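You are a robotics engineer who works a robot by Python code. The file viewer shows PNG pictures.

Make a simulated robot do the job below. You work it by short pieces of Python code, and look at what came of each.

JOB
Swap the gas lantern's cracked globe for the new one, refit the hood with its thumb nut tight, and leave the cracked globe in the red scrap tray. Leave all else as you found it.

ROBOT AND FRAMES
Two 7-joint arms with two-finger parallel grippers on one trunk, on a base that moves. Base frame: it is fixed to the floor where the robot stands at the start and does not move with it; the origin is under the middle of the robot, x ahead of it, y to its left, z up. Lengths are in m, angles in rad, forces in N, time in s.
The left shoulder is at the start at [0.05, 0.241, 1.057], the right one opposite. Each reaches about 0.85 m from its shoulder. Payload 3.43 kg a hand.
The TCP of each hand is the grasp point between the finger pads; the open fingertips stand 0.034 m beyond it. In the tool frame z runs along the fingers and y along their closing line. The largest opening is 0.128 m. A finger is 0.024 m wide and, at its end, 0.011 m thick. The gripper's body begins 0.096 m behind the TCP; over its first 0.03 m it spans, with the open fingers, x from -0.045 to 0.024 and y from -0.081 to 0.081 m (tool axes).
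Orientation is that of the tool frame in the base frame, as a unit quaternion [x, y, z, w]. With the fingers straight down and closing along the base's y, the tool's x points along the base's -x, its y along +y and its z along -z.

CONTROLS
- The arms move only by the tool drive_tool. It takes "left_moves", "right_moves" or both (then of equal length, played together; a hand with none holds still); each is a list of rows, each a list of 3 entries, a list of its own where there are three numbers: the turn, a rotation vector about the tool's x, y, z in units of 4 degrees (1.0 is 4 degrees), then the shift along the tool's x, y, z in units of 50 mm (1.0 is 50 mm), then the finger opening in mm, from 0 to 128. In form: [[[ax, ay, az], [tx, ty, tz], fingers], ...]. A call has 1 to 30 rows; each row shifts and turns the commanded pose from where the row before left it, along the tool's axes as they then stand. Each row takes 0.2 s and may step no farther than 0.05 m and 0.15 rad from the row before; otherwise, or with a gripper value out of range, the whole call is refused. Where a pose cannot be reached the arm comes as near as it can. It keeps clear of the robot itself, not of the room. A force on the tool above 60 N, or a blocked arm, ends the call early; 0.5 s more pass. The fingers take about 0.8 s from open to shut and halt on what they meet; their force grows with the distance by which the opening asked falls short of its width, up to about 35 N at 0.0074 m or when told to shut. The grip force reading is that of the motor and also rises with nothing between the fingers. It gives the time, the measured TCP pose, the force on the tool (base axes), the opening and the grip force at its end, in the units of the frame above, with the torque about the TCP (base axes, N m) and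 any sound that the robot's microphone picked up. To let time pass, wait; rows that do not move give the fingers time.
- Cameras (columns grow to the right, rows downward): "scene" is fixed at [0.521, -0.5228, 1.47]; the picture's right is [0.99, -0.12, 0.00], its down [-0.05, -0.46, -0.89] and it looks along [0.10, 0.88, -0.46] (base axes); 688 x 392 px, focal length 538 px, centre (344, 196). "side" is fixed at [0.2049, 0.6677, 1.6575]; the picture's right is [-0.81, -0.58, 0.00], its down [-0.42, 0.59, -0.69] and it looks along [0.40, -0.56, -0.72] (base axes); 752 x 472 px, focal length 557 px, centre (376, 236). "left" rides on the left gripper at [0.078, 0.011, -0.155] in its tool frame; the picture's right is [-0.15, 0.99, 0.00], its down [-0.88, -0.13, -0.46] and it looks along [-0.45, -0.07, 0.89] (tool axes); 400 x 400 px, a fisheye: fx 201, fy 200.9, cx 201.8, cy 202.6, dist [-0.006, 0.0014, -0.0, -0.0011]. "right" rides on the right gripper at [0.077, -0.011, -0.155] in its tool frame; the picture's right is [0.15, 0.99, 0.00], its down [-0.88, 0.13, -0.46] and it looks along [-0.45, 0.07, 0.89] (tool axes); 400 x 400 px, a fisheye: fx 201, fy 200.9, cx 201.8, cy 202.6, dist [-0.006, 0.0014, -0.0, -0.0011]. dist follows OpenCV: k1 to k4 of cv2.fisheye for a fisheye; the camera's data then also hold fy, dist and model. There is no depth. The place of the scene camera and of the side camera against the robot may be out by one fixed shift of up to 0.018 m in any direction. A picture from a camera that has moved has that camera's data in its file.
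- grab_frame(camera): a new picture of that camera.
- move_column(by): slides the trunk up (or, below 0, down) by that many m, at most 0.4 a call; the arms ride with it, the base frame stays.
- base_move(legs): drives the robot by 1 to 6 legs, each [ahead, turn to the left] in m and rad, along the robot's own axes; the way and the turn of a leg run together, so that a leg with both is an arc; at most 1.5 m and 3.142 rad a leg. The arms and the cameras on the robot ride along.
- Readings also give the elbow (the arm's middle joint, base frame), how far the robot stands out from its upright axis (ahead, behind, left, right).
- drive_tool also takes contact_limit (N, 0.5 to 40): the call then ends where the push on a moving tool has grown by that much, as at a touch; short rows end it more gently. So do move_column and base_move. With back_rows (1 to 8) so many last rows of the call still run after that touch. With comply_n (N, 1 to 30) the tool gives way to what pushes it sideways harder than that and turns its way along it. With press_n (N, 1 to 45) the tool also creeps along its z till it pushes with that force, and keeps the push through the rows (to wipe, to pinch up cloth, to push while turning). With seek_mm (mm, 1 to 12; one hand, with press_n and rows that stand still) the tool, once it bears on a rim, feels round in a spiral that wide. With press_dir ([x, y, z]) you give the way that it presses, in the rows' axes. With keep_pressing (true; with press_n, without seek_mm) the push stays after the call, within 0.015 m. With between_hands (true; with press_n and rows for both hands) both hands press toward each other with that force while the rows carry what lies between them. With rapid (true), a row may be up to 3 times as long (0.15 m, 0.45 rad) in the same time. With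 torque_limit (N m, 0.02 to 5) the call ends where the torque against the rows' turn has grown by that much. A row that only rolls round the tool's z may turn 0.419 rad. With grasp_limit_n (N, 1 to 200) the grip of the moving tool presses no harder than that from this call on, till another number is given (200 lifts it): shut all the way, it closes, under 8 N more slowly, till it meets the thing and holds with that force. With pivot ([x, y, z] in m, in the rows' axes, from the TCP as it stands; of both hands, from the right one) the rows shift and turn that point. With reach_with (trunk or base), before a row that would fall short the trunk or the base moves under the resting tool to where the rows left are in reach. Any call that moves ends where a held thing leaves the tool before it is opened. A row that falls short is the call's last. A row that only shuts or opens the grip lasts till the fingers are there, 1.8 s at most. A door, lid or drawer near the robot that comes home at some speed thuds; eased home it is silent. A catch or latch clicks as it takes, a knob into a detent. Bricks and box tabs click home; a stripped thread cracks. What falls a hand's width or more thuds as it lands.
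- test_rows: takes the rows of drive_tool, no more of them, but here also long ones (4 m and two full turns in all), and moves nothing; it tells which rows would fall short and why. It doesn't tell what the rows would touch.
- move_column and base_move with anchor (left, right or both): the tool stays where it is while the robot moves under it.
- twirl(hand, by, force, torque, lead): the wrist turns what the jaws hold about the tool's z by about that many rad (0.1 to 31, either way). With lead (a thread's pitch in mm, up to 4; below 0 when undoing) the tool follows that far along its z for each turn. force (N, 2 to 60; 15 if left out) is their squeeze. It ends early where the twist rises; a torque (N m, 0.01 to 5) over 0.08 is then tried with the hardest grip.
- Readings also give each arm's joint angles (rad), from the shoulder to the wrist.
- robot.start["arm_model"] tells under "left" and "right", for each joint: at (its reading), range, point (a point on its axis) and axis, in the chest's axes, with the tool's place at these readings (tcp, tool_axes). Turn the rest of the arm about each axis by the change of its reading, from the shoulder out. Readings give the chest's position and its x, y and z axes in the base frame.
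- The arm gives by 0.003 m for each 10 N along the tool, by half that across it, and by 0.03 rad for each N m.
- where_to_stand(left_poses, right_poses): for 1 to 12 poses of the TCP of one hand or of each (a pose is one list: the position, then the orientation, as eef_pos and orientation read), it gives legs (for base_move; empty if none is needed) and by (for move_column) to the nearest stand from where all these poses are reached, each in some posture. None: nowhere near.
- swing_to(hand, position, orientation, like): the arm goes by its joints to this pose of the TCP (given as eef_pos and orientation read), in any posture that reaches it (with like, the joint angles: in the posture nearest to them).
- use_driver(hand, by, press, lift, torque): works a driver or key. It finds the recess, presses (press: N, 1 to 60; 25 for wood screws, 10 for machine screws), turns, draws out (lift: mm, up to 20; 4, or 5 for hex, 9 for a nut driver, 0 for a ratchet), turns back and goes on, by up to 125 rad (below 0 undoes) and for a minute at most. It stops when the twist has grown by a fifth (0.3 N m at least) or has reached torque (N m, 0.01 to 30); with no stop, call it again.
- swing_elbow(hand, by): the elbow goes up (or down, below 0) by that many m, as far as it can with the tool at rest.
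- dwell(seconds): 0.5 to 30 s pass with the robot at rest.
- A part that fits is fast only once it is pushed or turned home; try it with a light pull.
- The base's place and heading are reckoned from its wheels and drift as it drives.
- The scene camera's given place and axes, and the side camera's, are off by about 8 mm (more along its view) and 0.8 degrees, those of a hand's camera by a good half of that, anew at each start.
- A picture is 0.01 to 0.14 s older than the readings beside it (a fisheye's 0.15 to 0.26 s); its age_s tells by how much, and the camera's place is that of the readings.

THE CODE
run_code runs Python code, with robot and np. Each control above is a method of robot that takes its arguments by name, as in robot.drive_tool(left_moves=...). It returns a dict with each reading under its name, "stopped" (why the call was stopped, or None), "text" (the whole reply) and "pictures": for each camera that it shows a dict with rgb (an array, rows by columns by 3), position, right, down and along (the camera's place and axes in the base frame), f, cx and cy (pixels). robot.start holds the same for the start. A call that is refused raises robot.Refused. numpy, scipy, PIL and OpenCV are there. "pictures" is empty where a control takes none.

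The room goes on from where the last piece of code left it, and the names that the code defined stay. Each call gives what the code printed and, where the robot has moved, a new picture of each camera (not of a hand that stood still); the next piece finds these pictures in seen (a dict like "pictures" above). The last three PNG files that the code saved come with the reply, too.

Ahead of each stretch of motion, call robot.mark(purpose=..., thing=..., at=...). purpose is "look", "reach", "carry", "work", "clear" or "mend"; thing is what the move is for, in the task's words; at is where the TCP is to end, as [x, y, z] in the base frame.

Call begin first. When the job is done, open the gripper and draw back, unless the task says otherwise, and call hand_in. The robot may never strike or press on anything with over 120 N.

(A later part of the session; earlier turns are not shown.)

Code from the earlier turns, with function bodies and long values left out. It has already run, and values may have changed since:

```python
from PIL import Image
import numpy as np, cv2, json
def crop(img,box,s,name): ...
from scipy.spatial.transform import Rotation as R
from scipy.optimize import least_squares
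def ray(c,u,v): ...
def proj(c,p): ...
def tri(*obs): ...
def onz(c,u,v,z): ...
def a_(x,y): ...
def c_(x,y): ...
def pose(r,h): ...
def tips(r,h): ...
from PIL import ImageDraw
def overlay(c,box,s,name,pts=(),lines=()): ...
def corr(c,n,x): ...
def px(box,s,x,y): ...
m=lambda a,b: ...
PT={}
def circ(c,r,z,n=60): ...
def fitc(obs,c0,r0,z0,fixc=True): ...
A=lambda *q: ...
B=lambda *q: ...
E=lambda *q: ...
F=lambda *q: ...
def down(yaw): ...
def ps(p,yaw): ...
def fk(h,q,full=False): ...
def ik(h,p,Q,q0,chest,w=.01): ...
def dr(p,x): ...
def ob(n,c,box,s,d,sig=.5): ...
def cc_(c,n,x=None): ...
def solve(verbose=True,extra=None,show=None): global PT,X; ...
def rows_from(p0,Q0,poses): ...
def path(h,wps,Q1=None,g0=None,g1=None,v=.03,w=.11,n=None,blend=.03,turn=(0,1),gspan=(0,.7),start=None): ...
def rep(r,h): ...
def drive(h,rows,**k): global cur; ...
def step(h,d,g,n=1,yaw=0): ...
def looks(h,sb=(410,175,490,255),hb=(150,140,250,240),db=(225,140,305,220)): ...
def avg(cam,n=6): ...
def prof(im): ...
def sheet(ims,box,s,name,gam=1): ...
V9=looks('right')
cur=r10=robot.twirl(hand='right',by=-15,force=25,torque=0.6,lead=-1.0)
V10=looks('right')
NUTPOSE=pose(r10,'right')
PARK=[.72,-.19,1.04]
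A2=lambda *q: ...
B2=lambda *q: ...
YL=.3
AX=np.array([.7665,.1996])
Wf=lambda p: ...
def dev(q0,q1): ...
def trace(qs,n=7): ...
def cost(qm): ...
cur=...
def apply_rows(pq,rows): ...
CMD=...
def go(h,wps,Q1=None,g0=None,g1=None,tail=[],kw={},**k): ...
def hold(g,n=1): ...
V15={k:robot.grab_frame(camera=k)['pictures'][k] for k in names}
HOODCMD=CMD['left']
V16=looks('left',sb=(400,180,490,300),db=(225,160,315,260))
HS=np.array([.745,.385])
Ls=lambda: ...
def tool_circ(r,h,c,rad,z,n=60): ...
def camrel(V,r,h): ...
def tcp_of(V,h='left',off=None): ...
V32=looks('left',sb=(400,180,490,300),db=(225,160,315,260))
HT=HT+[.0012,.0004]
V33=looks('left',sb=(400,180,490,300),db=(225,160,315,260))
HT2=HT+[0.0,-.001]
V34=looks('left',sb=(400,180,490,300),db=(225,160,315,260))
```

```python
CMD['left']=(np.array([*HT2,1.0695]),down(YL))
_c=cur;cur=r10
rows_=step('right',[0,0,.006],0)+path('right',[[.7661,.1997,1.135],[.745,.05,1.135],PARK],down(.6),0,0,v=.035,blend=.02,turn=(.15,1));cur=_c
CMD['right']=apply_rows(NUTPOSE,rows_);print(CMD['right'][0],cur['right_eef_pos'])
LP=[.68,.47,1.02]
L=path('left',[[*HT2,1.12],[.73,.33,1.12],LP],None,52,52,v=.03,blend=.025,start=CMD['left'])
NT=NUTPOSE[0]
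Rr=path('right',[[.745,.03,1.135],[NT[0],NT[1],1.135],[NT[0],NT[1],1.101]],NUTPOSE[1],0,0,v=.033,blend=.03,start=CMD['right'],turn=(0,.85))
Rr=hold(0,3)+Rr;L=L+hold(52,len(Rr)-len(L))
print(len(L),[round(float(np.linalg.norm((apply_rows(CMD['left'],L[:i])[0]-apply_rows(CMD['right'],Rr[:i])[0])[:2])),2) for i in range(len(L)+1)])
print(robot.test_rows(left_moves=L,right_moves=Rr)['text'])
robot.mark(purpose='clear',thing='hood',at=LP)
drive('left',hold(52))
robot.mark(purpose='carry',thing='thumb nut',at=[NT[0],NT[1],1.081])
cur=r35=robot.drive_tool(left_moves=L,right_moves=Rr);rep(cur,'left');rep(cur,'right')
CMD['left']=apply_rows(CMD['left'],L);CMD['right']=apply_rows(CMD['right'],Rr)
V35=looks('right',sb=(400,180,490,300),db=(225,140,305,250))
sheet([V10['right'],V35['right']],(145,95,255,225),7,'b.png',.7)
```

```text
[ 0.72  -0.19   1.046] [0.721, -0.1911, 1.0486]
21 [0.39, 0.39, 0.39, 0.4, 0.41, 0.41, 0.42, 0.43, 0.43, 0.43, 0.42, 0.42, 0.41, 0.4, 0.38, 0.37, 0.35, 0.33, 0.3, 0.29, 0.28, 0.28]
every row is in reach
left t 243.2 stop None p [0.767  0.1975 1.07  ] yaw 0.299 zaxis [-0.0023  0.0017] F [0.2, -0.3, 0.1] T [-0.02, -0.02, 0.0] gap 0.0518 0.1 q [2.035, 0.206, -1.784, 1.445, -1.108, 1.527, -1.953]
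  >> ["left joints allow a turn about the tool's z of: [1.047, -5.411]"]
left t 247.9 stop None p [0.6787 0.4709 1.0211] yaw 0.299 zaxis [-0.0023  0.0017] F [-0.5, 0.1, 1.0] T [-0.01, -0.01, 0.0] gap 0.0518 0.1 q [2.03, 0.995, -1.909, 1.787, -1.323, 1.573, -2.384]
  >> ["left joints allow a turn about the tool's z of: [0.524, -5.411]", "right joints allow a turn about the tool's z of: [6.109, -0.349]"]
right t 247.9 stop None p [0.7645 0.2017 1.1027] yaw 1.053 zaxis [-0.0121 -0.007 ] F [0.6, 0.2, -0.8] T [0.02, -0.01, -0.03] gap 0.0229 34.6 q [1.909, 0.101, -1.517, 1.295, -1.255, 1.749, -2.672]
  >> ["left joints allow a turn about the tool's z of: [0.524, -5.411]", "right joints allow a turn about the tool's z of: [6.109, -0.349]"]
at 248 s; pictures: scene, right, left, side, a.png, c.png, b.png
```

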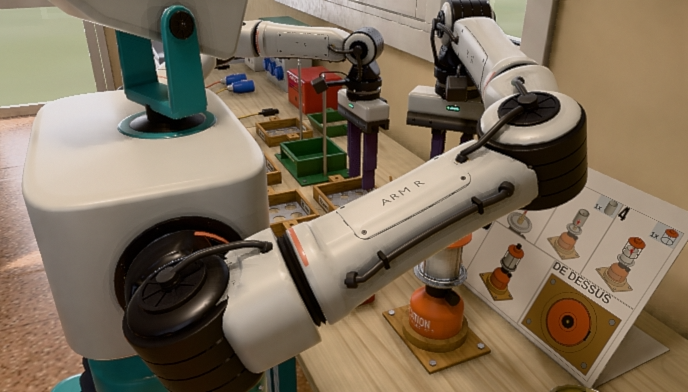

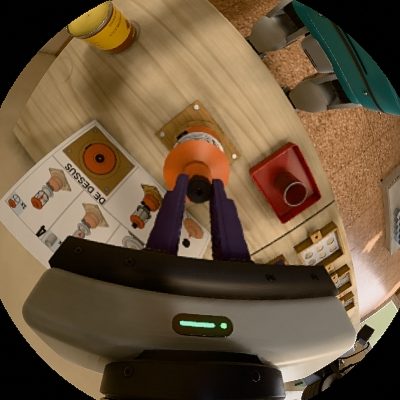

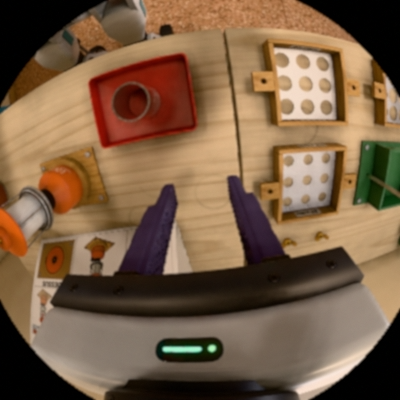

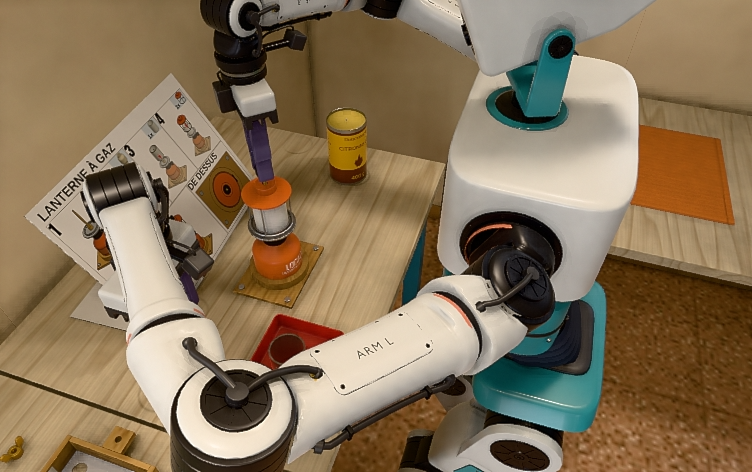

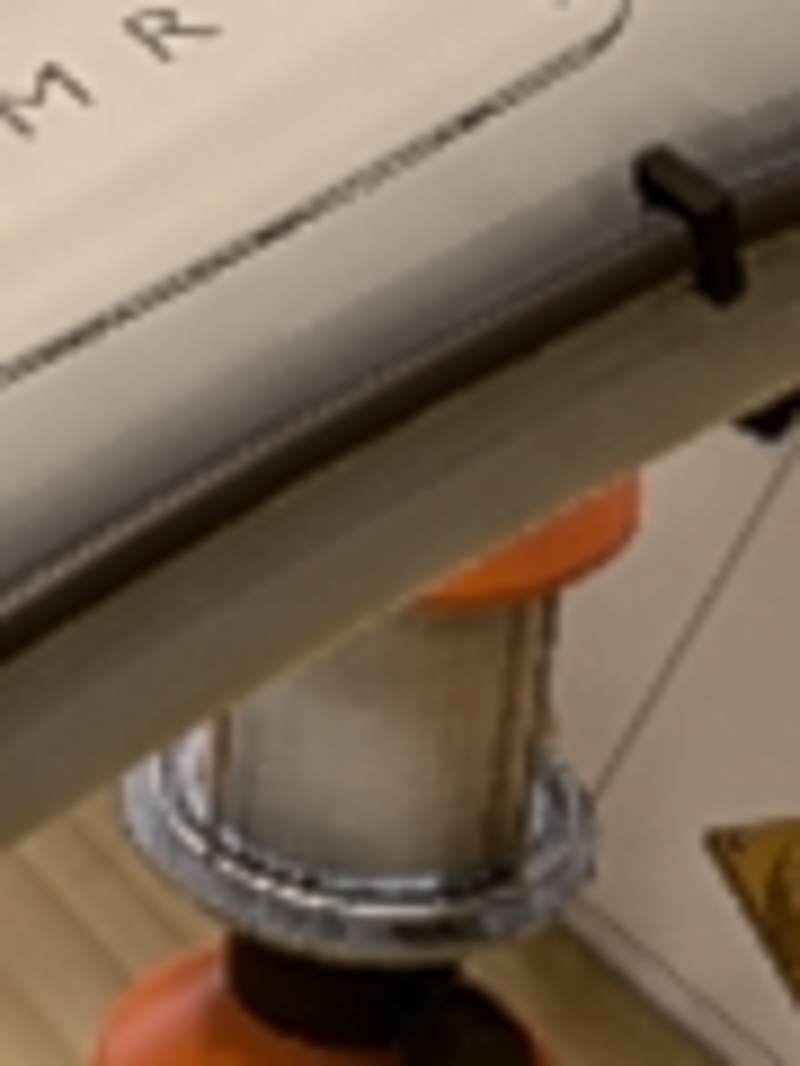

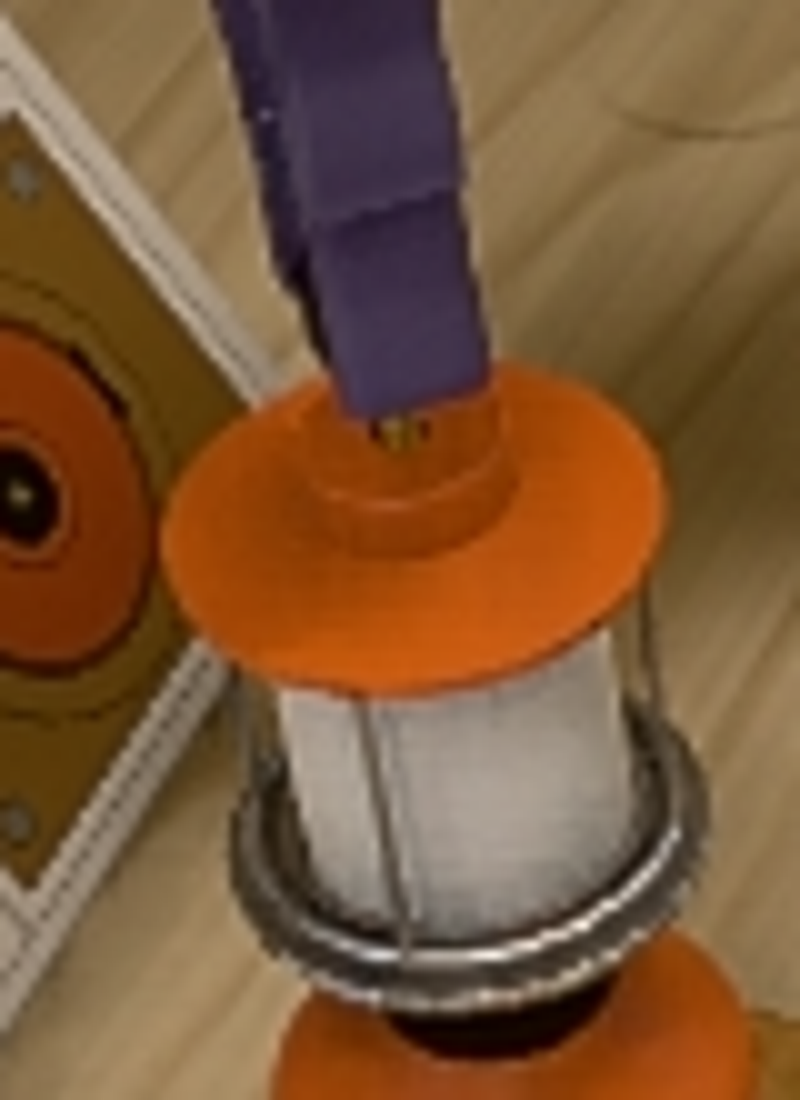

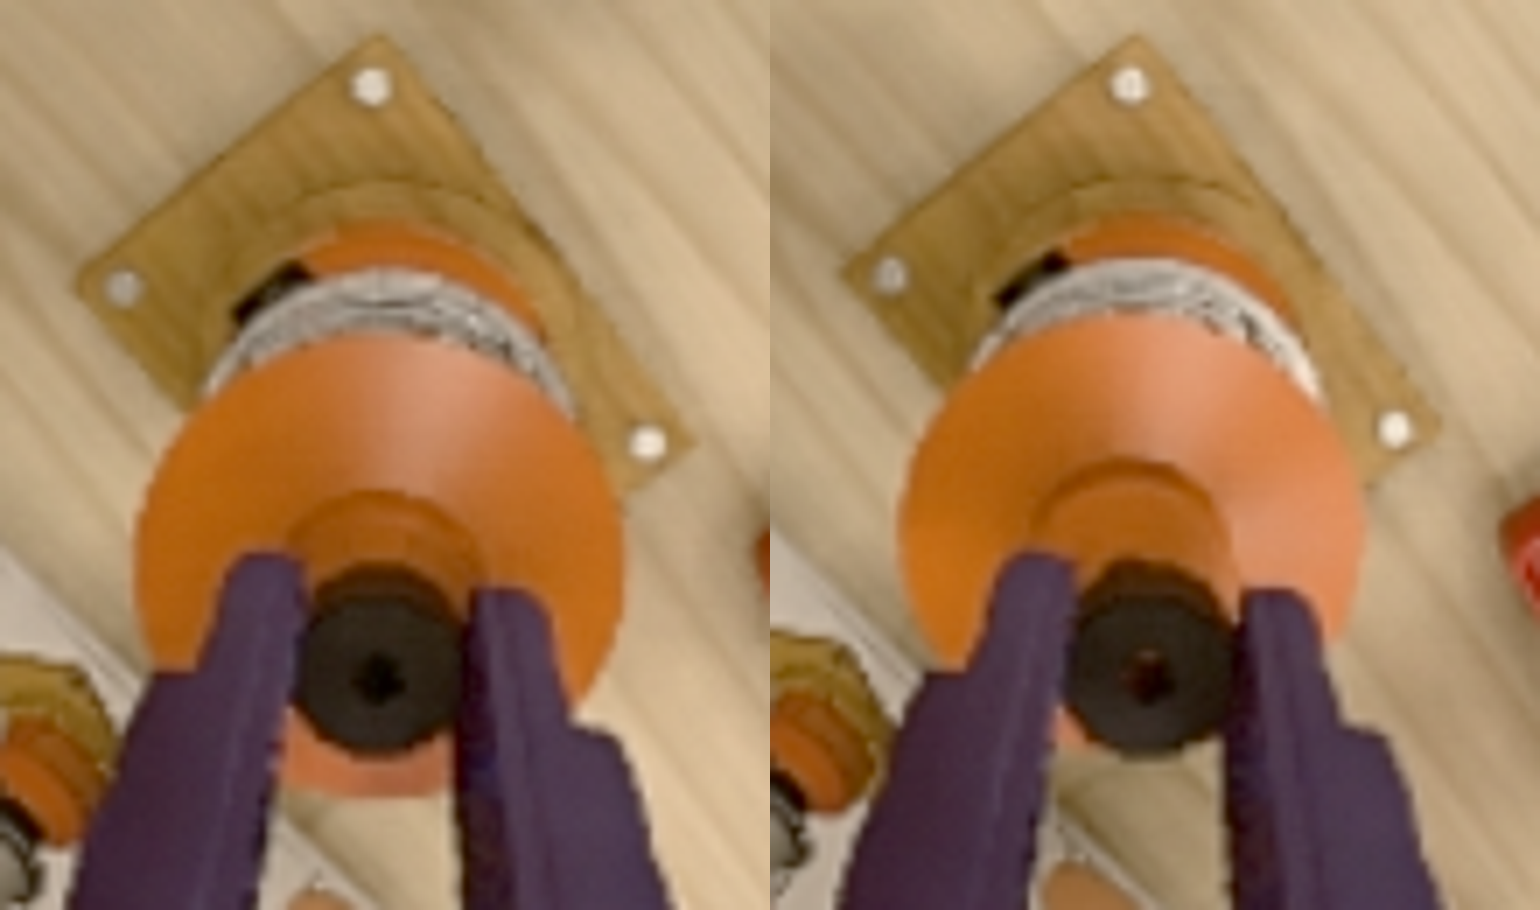

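```python
from scipy.ndimage import map_coordinates, gaussian_filter
def rim_pts(cam,ctr,rad,z,angs,sc):
    img=np.asarray(cam['rgb'],float);f=sc(img);out=[]
    for a in angs:
        rs=np.linspace(rad-.006,rad+.006,49)
        uv=proj(cam,np.stack([ctr[0]+rs*np.cos(a),ctr[1]+rs*np.sin(a),0*rs+z],1))
        v=map_coordinates(f,[uv[:,1],uv[:,0]],order=1);g=np.abs(np.gradient(gaussian_filter(v,2.5)))
        i=g[6:-6].argmax()+6;w=g[i-5:i+6]**2;out.append((uv[i-5:i+6]*w[:,None]).sum(0)/w.sum())
    return np.array(out)
orange=lambda im:(im[...,0]-im[...,1])/(im.sum(2)+30)
def blob(cam,p):
    img=np.asarray(cam['rgb'],float)[...,2];u,v=proj(cam,p)
    for it in range(4):
        yy,xx=np.mgrid[int(round(v))-4:int(round(v))+5,int(round(u))-4:int(round(u))+5];w=img[yy,xx];w=np.clip(w-(np.median(w)+w.max())/2,0,None)
        u,v=(w*xx).sum()/w.sum(),(w*yy).sum()/w.sum()
    return np.array([u,v])
def pnp(V,r,h='right'):
    cam=cc_(V[h],h);p,Q=pose(r,h);yaw=np.arctan2(*Q.apply([-1,0,0])[1::-1])
    angs=yaw+np.pi+np.radians(np.linspace(-105,105,29))
    rp=rim_pts(cam,AX,.0425,1.0195,angs,orange)
    ks=[k for k in('b1','b2','b3','b4') if np.dot(PT[k][:2]-AX,[np.cos(yaw),np.sin(yaw)])<.04]
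    bp=[blob(cam,PT[k]) for k in ks]
    def mk(x):
        A=R.from_rotvec(x[3:6]).apply(np.array([cam['right'],cam['down'],cam['along']]))
        return cam|dict(position=cam['position']+x[:3],right=A[0],down=A[1],along=A[2])
    def f(x):
        c=mk(x);e=[(np.linalg.norm(onz(c,*uv,1.0195)[:2]-AX)-.0422)/.0003 for uv in rp]
        return np.concatenate([e]+[(proj(c,PT[k])-b)/.15 for k,b in zip(ks,bp)]+[x[:3]/.002,x[3:]/.005])
    s=least_squares(f,np.zeros(6),loss='soft_l1',x_scale=.001);print('  fit',np.round(s.x,4),np.round(np.sqrt((s.fun**2).mean()),2),ks)
    return mk(s.x)
c10=pnp(V10,r10);c35=pnp(V35,r35)
A=lambda c:np.array([c['right'],c['down'],c['along']])
nb=np.array([*AX,1.049]);loc=A(c10)@(nb-c10['position']);ax=A(c10)@np.array([0,0,-1.])
def nutat(c): return c['position']+loc@A(c),ax@A(c)
print(np.round(nutat(c35),4),np.round((nutat(c35)[0][:2]-AX)*1000,2))
print('by readings',pose(r35,'right')[0]+pose(r35,'right')[1].apply(NUTPOSE[1].inv().apply(nb-NUTPOSE[0]))-nb)
```

```text
fit [-0.0029 -0.0027 -0.0012  0.0032 -0.0063 -0.0004] 6.4 ['b1', 'b2', 'b4']
  fit [-0.0042 -0.0027 -0.0013  0.0006 -0.0091 -0.0005] 9.52 ['b1', 'b2', 'b4']
[[ 0.7634  0.2018  1.0651]
 [-0.0016  0.0009 -1.    ]] [-3.06  2.16]
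by readings [-0.00186193  0.00202025  0.01729801]
at 248 s; pictures: none, as the robot has not moved
```

```python
def show(V,r,name):
    cam=cc_(V['right'],'right');p,Q=pose(r,'right');yaw=np.arctan2(*Q.apply([-1,0,0])[1::-1])
    angs=yaw+np.pi+np.radians(np.linspace(-105,105,29))
    rp=rim_pts(cam,AX,.0425,1.0195,angs,orange);bp=[blob(cam,PT[k]) for k in('b1','b2','b4')]
    im=Image.fromarray(np.asarray(cam['rgb'])).crop((145,95,255,225)).resize((880,1040),Image.BICUBIC);d=ImageDraw.Draw(im)
    for uv,col in[(q,(0,255,0)) for q in list(rp)+bp]+[(proj(cam,PT[k]),(0,0,255)) for k in('b1','b2','b4')]:
        u,v=(uv+.5-[145,95])*8;d.ellipse([u-3,v-3,u+3,v+3],fill=col)
    im.save(name)
    print(np.round([1000*np.linalg.norm(onz(cam,*uv,1.0195)[:2]-AX) for uv in rp],1))
show(V10,r10,'a.png');show(V35,r35,'b.png')
```

```text
[42.7 42.2 41.8 41.2 40.9 41.4 40.3 40.5 40.7 39.3 39.9 46.2 47.3 39.5 40.8 39.3 39.6 39.7 39.8 47.1 40.7 40.1 40.8 41.1 41.5 42.  42.6 42.8 43.7]
[43.  42.5 41.8 41.8 40.8 40.5 46.7 39.3 38.3 38.3 38.7 45.9 47.  47.3 38.5 39.6 38.5 47.5 39.3 45.7 40.  39.5 40.9 40.8 41.2 42.2 42.1 43.5 43.7]
at 248 s; pictures: a.png, b.png
```

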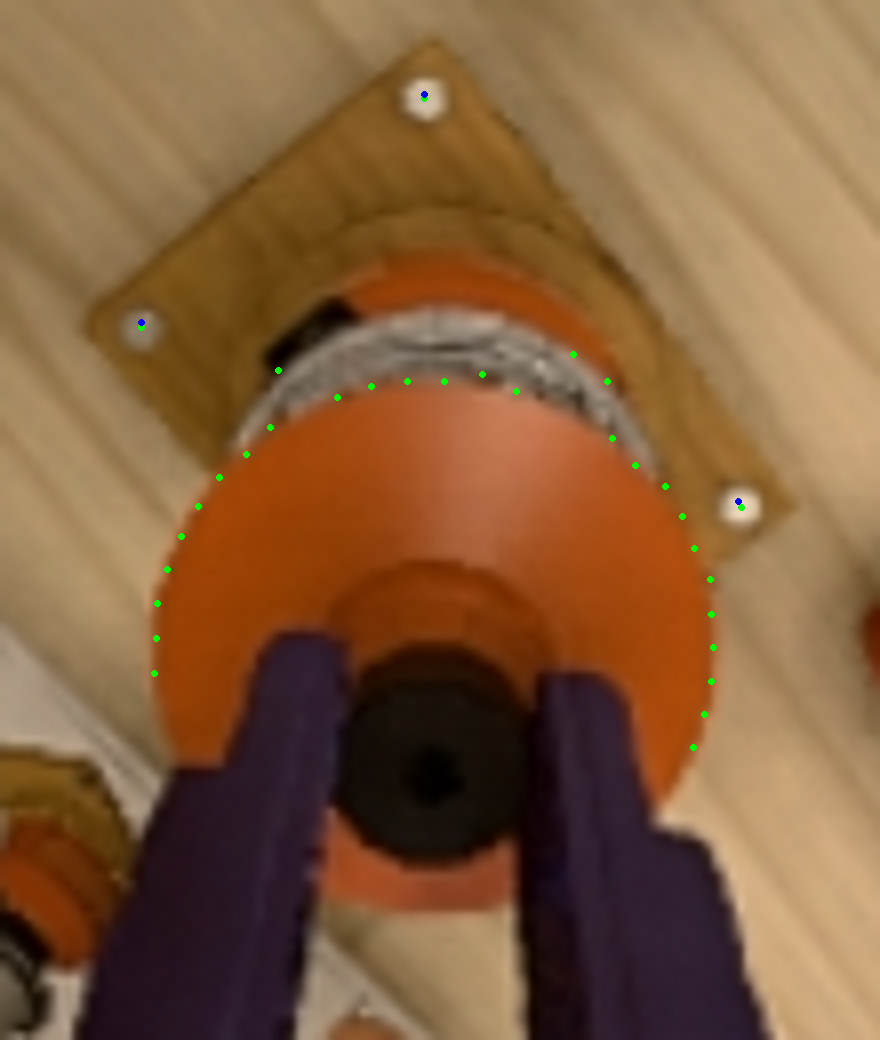

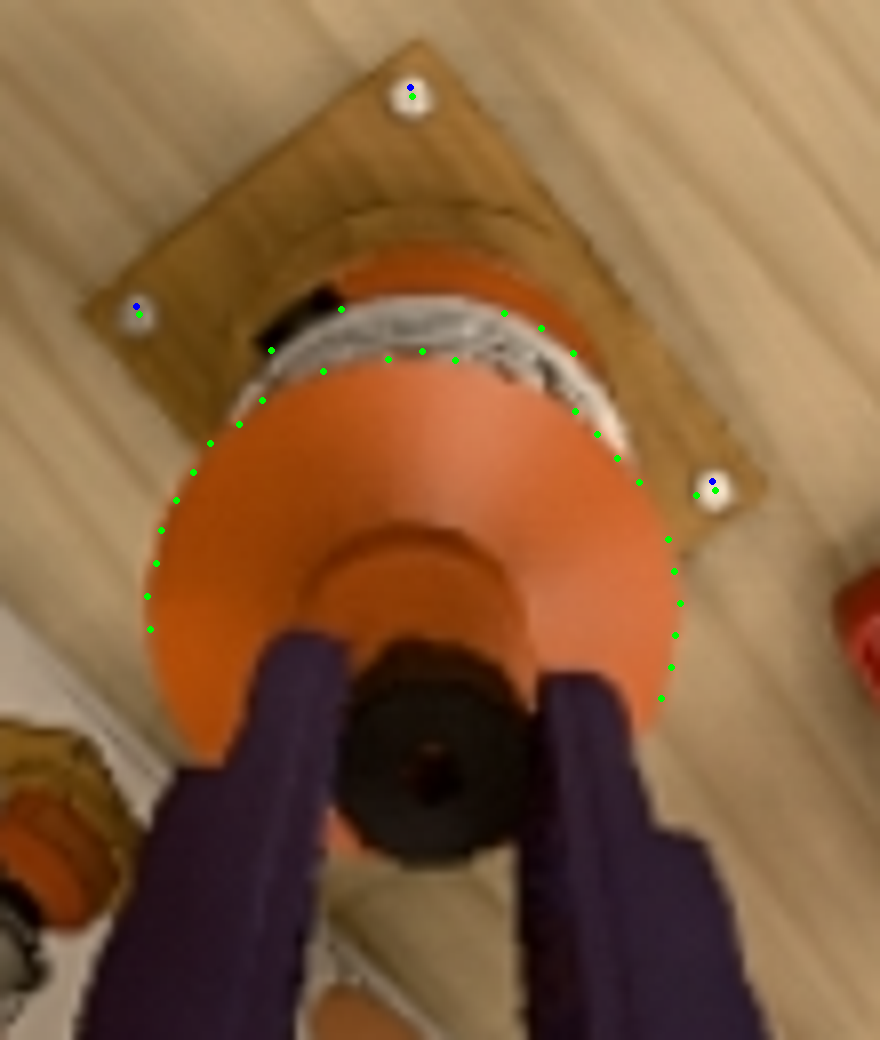

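```python
def rim_pts(cam,ctr,rad,z,angs,sc):
    img=np.asarray(cam['rgb'],float);f=sc(img);out=[]
    for a in angs:
        rs=np.linspace(rad-.009,rad+.006,61)
        uv=proj(cam,np.stack([ctr[0]+rs*np.cos(a),ctr[1]+rs*np.sin(a),0*rs+z],1))
        v=map_coordinates(f,[uv[:,1],uv[:,0]],order=1);g=np.clip(-np.gradient(gaussian_filter(v,2.5)),0,None)
        i=g[6:-6].argmax()+6;w=g[i-5:i+6]**2+1e-12;out.append((uv[i-5:i+6]*w[:,None]).sum(0)/w.sum())
    return np.array(out)
c10=pnp(V10,r10);c35=pnp(V35,r35)
loc=A(c10)@(nb-c10['position']);ax=A(c10)@np.array([0,0,-1.])
e=nutat(c35)[0][:2]-AX;print(np.round(nutat(c35),4),np.round(e*1000,2))
assert np.linalg.norm(e)<.005
c,Qc=CMD['right'];Qn=R.from_rotvec([0.002,-0.004,0])*Qc;print(Qc.apply([0,0,1]),Qn.apply([0,0,1]))
r36=go('right',[[c[0]-.85*e[0],c[1]-.85*e[1],1.0935]],Qn,0,0,n=3)
V36=looks('right',sb=(400,180,490,300),db=(225,140,305,250))
c36=pnp(V36,r36);e=nutat(c36)[0][:2]-AX;print(np.round(nutat(c36),4),np.round(e*1000,2))
sheet([V10['right'],V36['right']],(145,95,255,225),7,'b.png',.7)
sheet([V10['side'],V36['side']],(240,150,300,215),12,'c.png',.7)
```

```text
fit [-0.0029 -0.003  -0.0011  0.0038 -0.0063 -0.0003] 1.36 ['b1', 'b2', 'b4']
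  fit [-0.0045 -0.0032 -0.0014  0.0018 -0.0098 -0.0005] 3.69 ['b1', 'b2', 'b4']
[[ 0.7633  0.2016  1.0651]
 [-0.0008  0.0015 -1.    ]] [-3.2   1.99]
[-0.00493705 -0.00746364 -0.99995996] [-0.00093715 -0.00546369 -0.99998463]
right t 248.7 stop None p [0.7691 0.1975 1.0954] yaw 1.052 zaxis [-0.0032 -0.0065] F [-0.2, 0.0, 1.3] T [-0.01, 0.01, 0.02] gap 0.0229 34.4 q [1.902, 0.113, -1.524, 1.318, -1.269, 1.738, -2.669]
  >> ["right joints allow a turn about the tool's z of: [6.109, -0.349]"]
   cmd [0.7688 0.198  1.0935] err mm [ 0.3 -0.5  1.9]
  fit [-0.0028 -0.0018 -0.001   0.0029 -0.0056  0.0017] 1.33 ['b1', 'b2', 'b4']
[[ 0.7657  0.1991  1.0587]
 [ 0.0055 -0.0002 -1.    ]] [-0.75 -0.53]
at 249 s; pictures: scene, right, side, a.png, b.png, c.png
```

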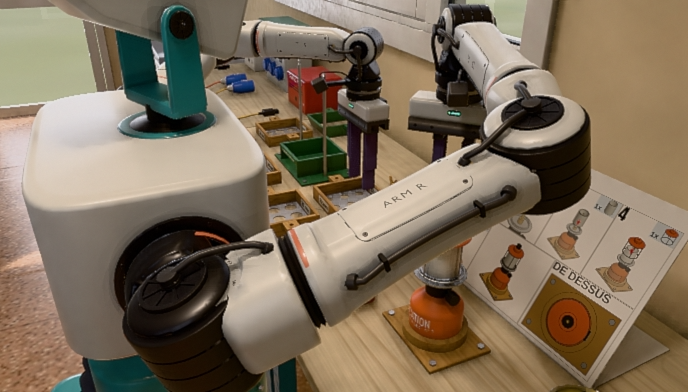

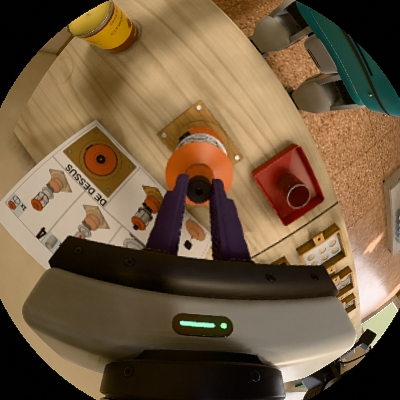

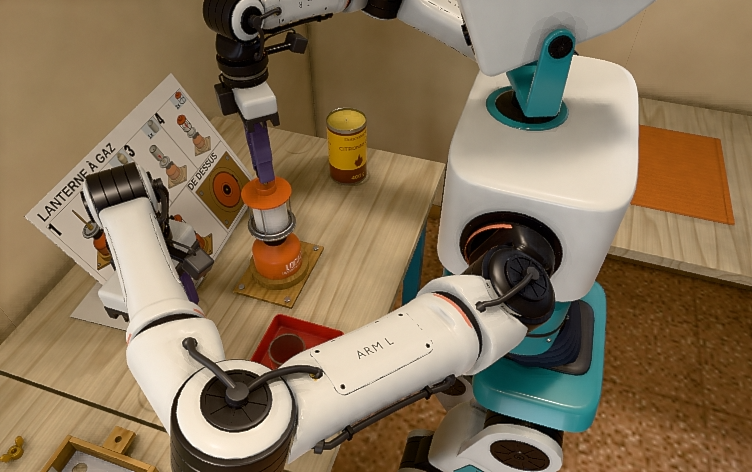

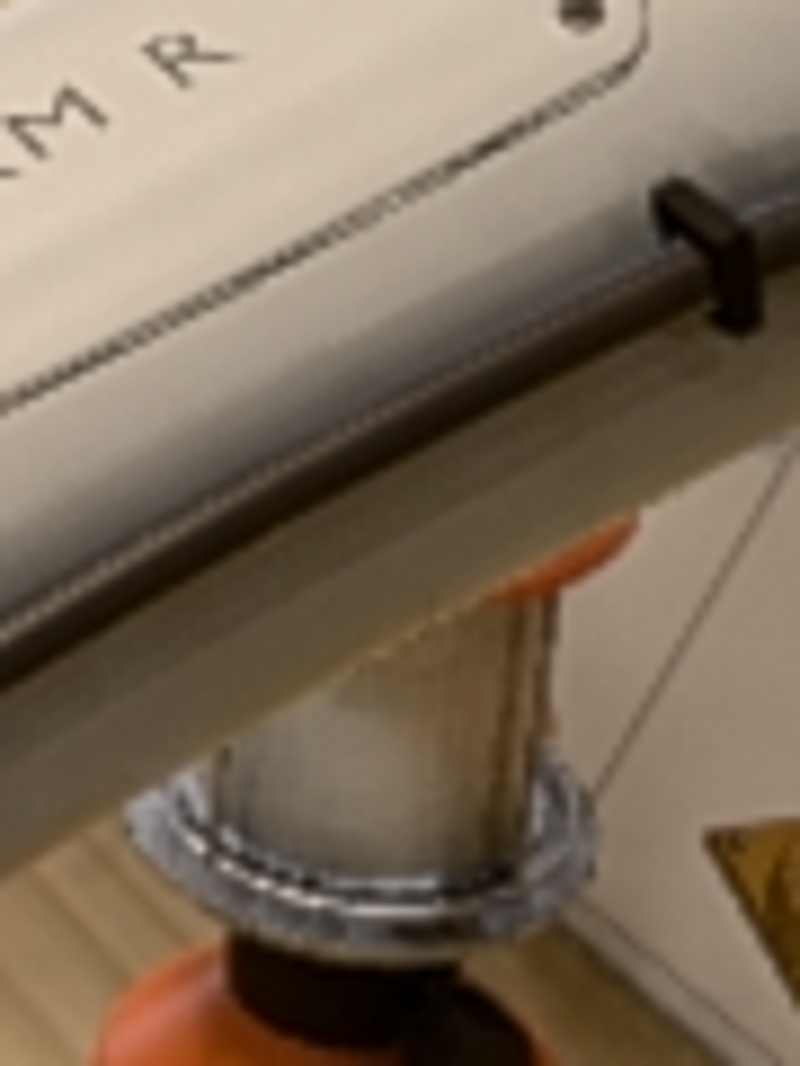

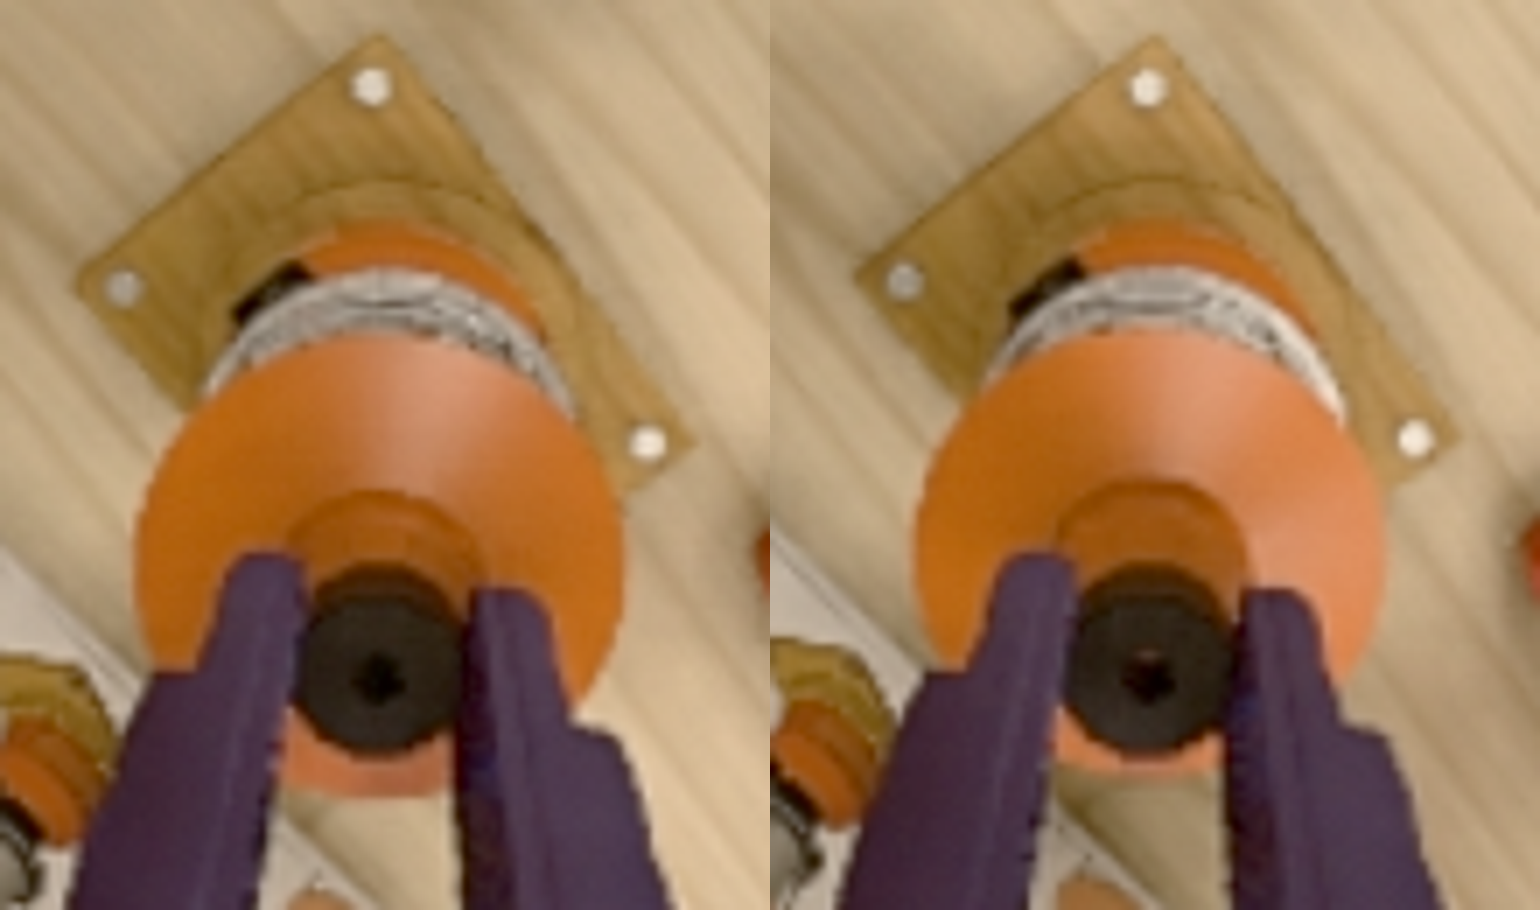

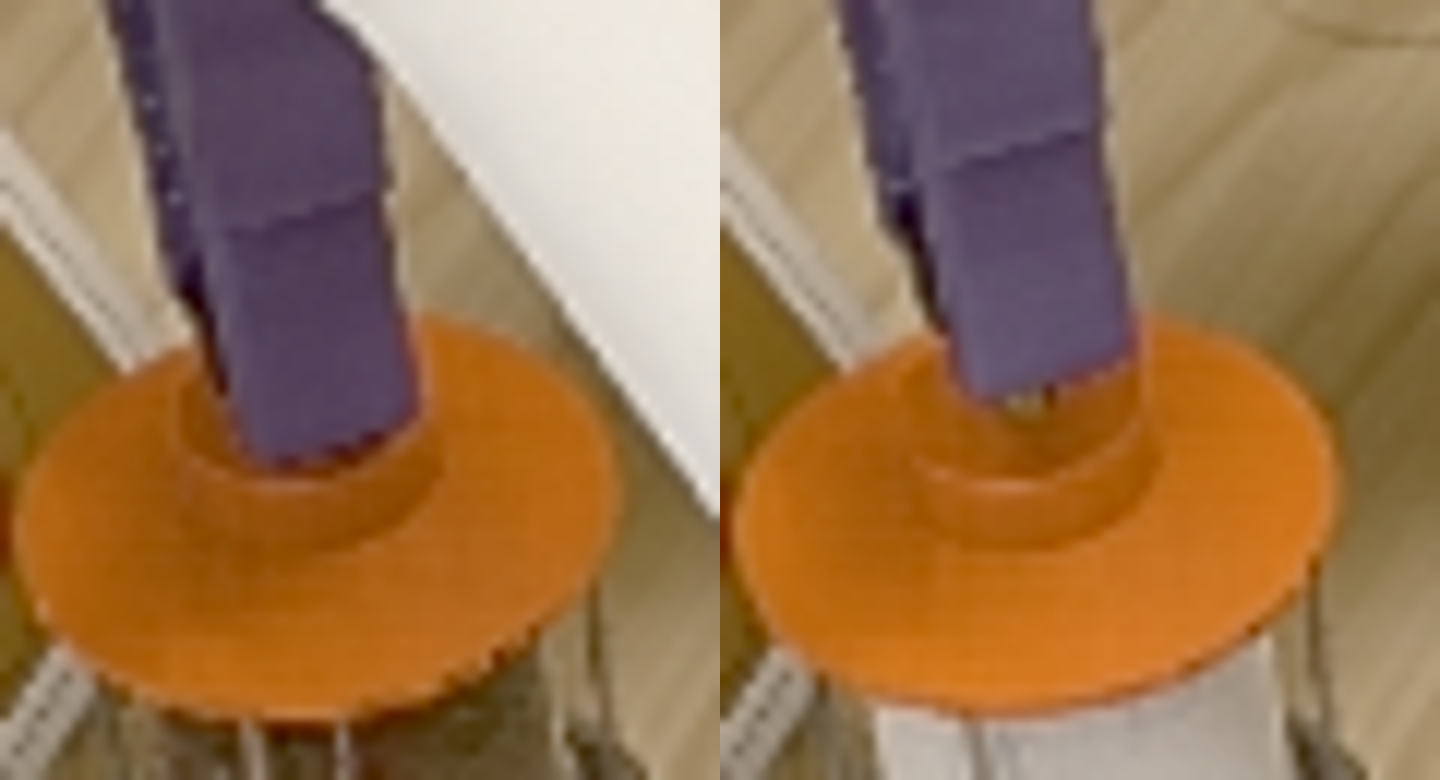

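```python
c=CMD['right'][0];NX=c[:2]+[.0009,.0007]
r37=go('right',[[*NX,1.092],[*NX,1.076]],None,0,0,v=.002,blend=.0005,kw=dict(contact_limit=3))
V37=looks('right',sb=(400,180,490,300),db=(225,140,305,250))
c37=pnp(V37,r37);e=nutat(c37)[0][:2]-AX;print(np.round(nutat(c37),4),np.round(e*1000,2))
sheet([V9['right'],V10['right'],V37['right']],(170,140,230,220),9,'b.png',.6)
sheet([V10['side'],V37['side']],(240,150,300,215),12,'c.png',.7)
```

```text
right t 251.3 stop stopped in row 11 (right hand): the force on the tool changed by as much as was asked; the commanded pose now lies on the row's line, as far along as the tool got p [0.7672 0.1996 1.0811] yaw 1.054 zaxis [-0.0049 -0.0075] F [-2.1, 1.4, 0.6] T [0.09, 0.08, 0.0] gap 0.0229 34.6 q [1.876, 0.115, -1.536, 1.332, -1.286, 1.714, -2.663]
  >> ["right joints allow a turn about the tool's z of: [6.109, -0.349]", "stopped in row 11 (right hand): the force on the tool changed by as much as was asked; the commanded pose now lies on the row's line, as far along as the tool got"]
   cmd [0.7672 0.1996 1.0811] err mm [0. 0. 0.]
  fit [-0.0037 -0.002  -0.0015  0.0029 -0.0081 -0.0015] 1.21 ['b1', 'b2', 'b4']
[[ 0.7662  0.2005  1.0434]
 [ 0.0053  0.0004 -1.    ]] [-0.27  0.86]
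at 251 s; pictures: scene, right, side, a.png, b.png, c.png
```

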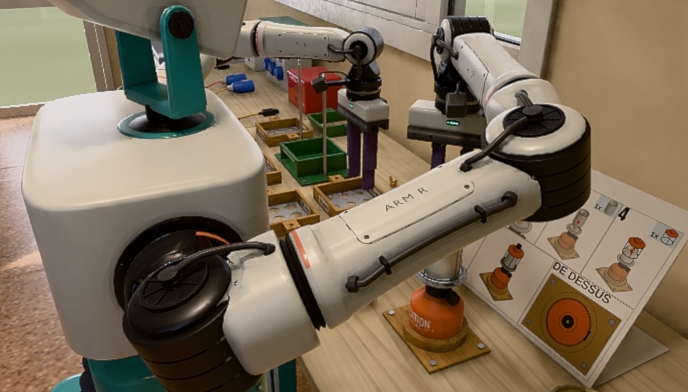

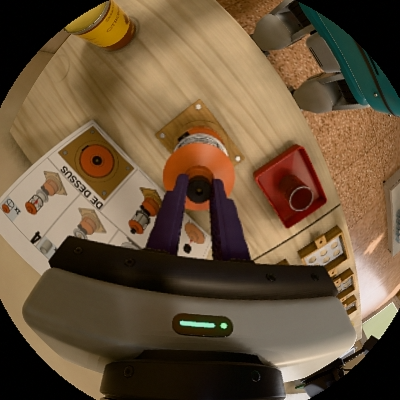

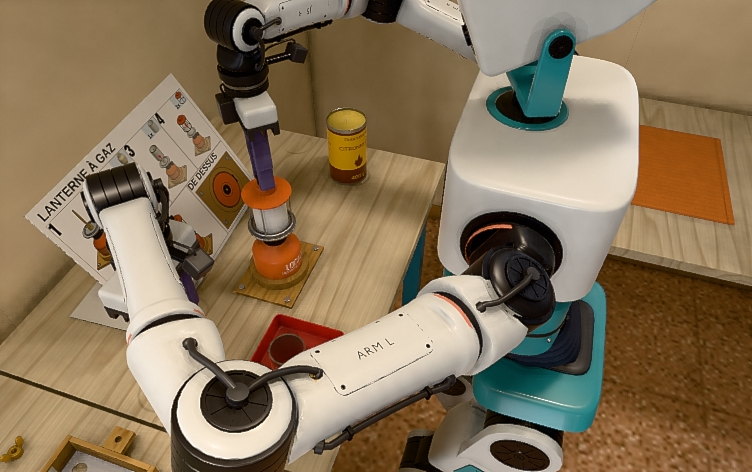

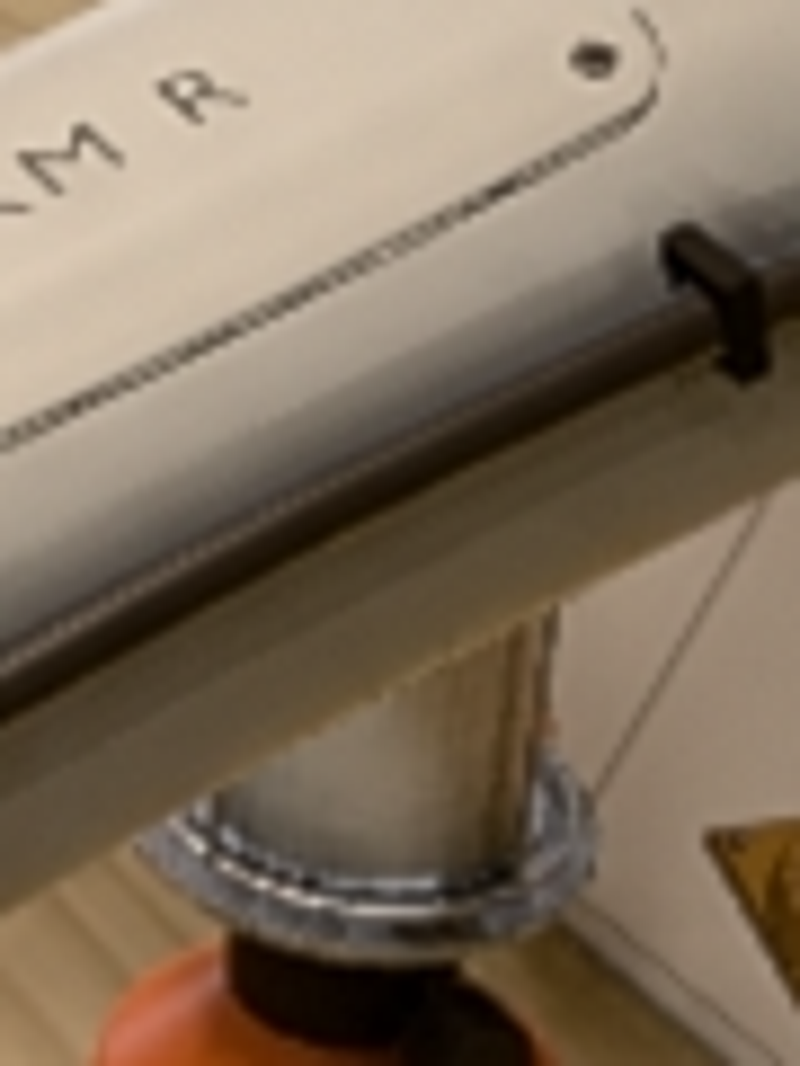

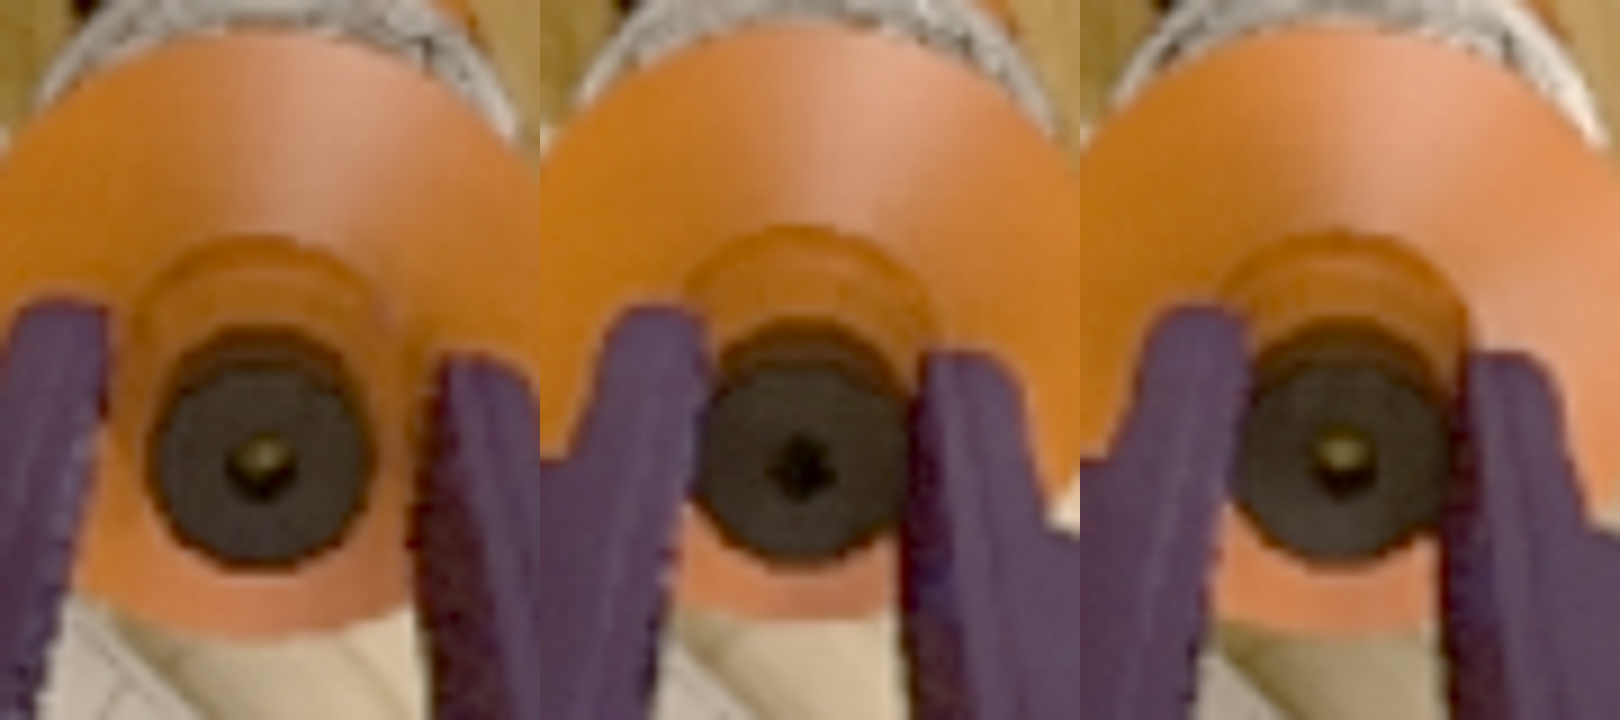

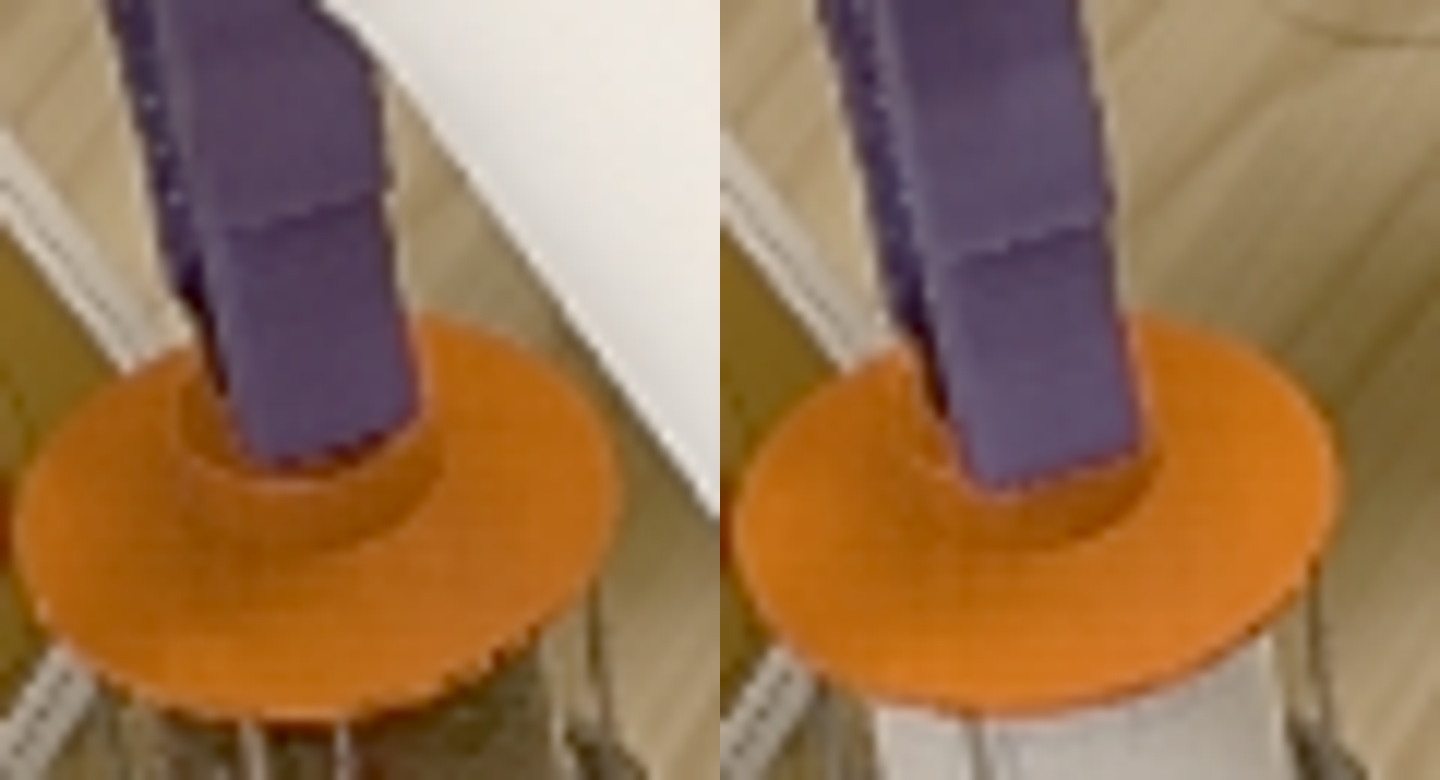

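```python
robot.mark(purpose='work',thing='thumb nut',at=[*AX,1.078])
rows=step('right',[-.0007,.0005,0],0)+step('right',[0,0,0],0,n=14,yaw=-3.14)
r38=drive('right',rows,press_n=3,torque_limit=0.15)
V38=looks('right',sb=(400,180,490,300),db=(225,140,305,250))
sheet([V37['right'],V38['right']],(170,140,230,220),9,'b.png',.6)
```

```text
right t 254.8 stop None p [0.767  0.1991 1.0806] yaw -2.09 zaxis [-0.0003  0.0045] F [-2.7, -1.8, 4.4] T [0.25, -0.03, 0.03] gap 0.0229 35.0 q [2.051, 0.108, -1.782, 1.344, -1.07, 1.539, 0.415]
  >> ["right joints allow a turn about the tool's z of: [2.967, -3.491]"]
at 255 s; pictures: scene, right, side, a.png, c.png, b.png
```

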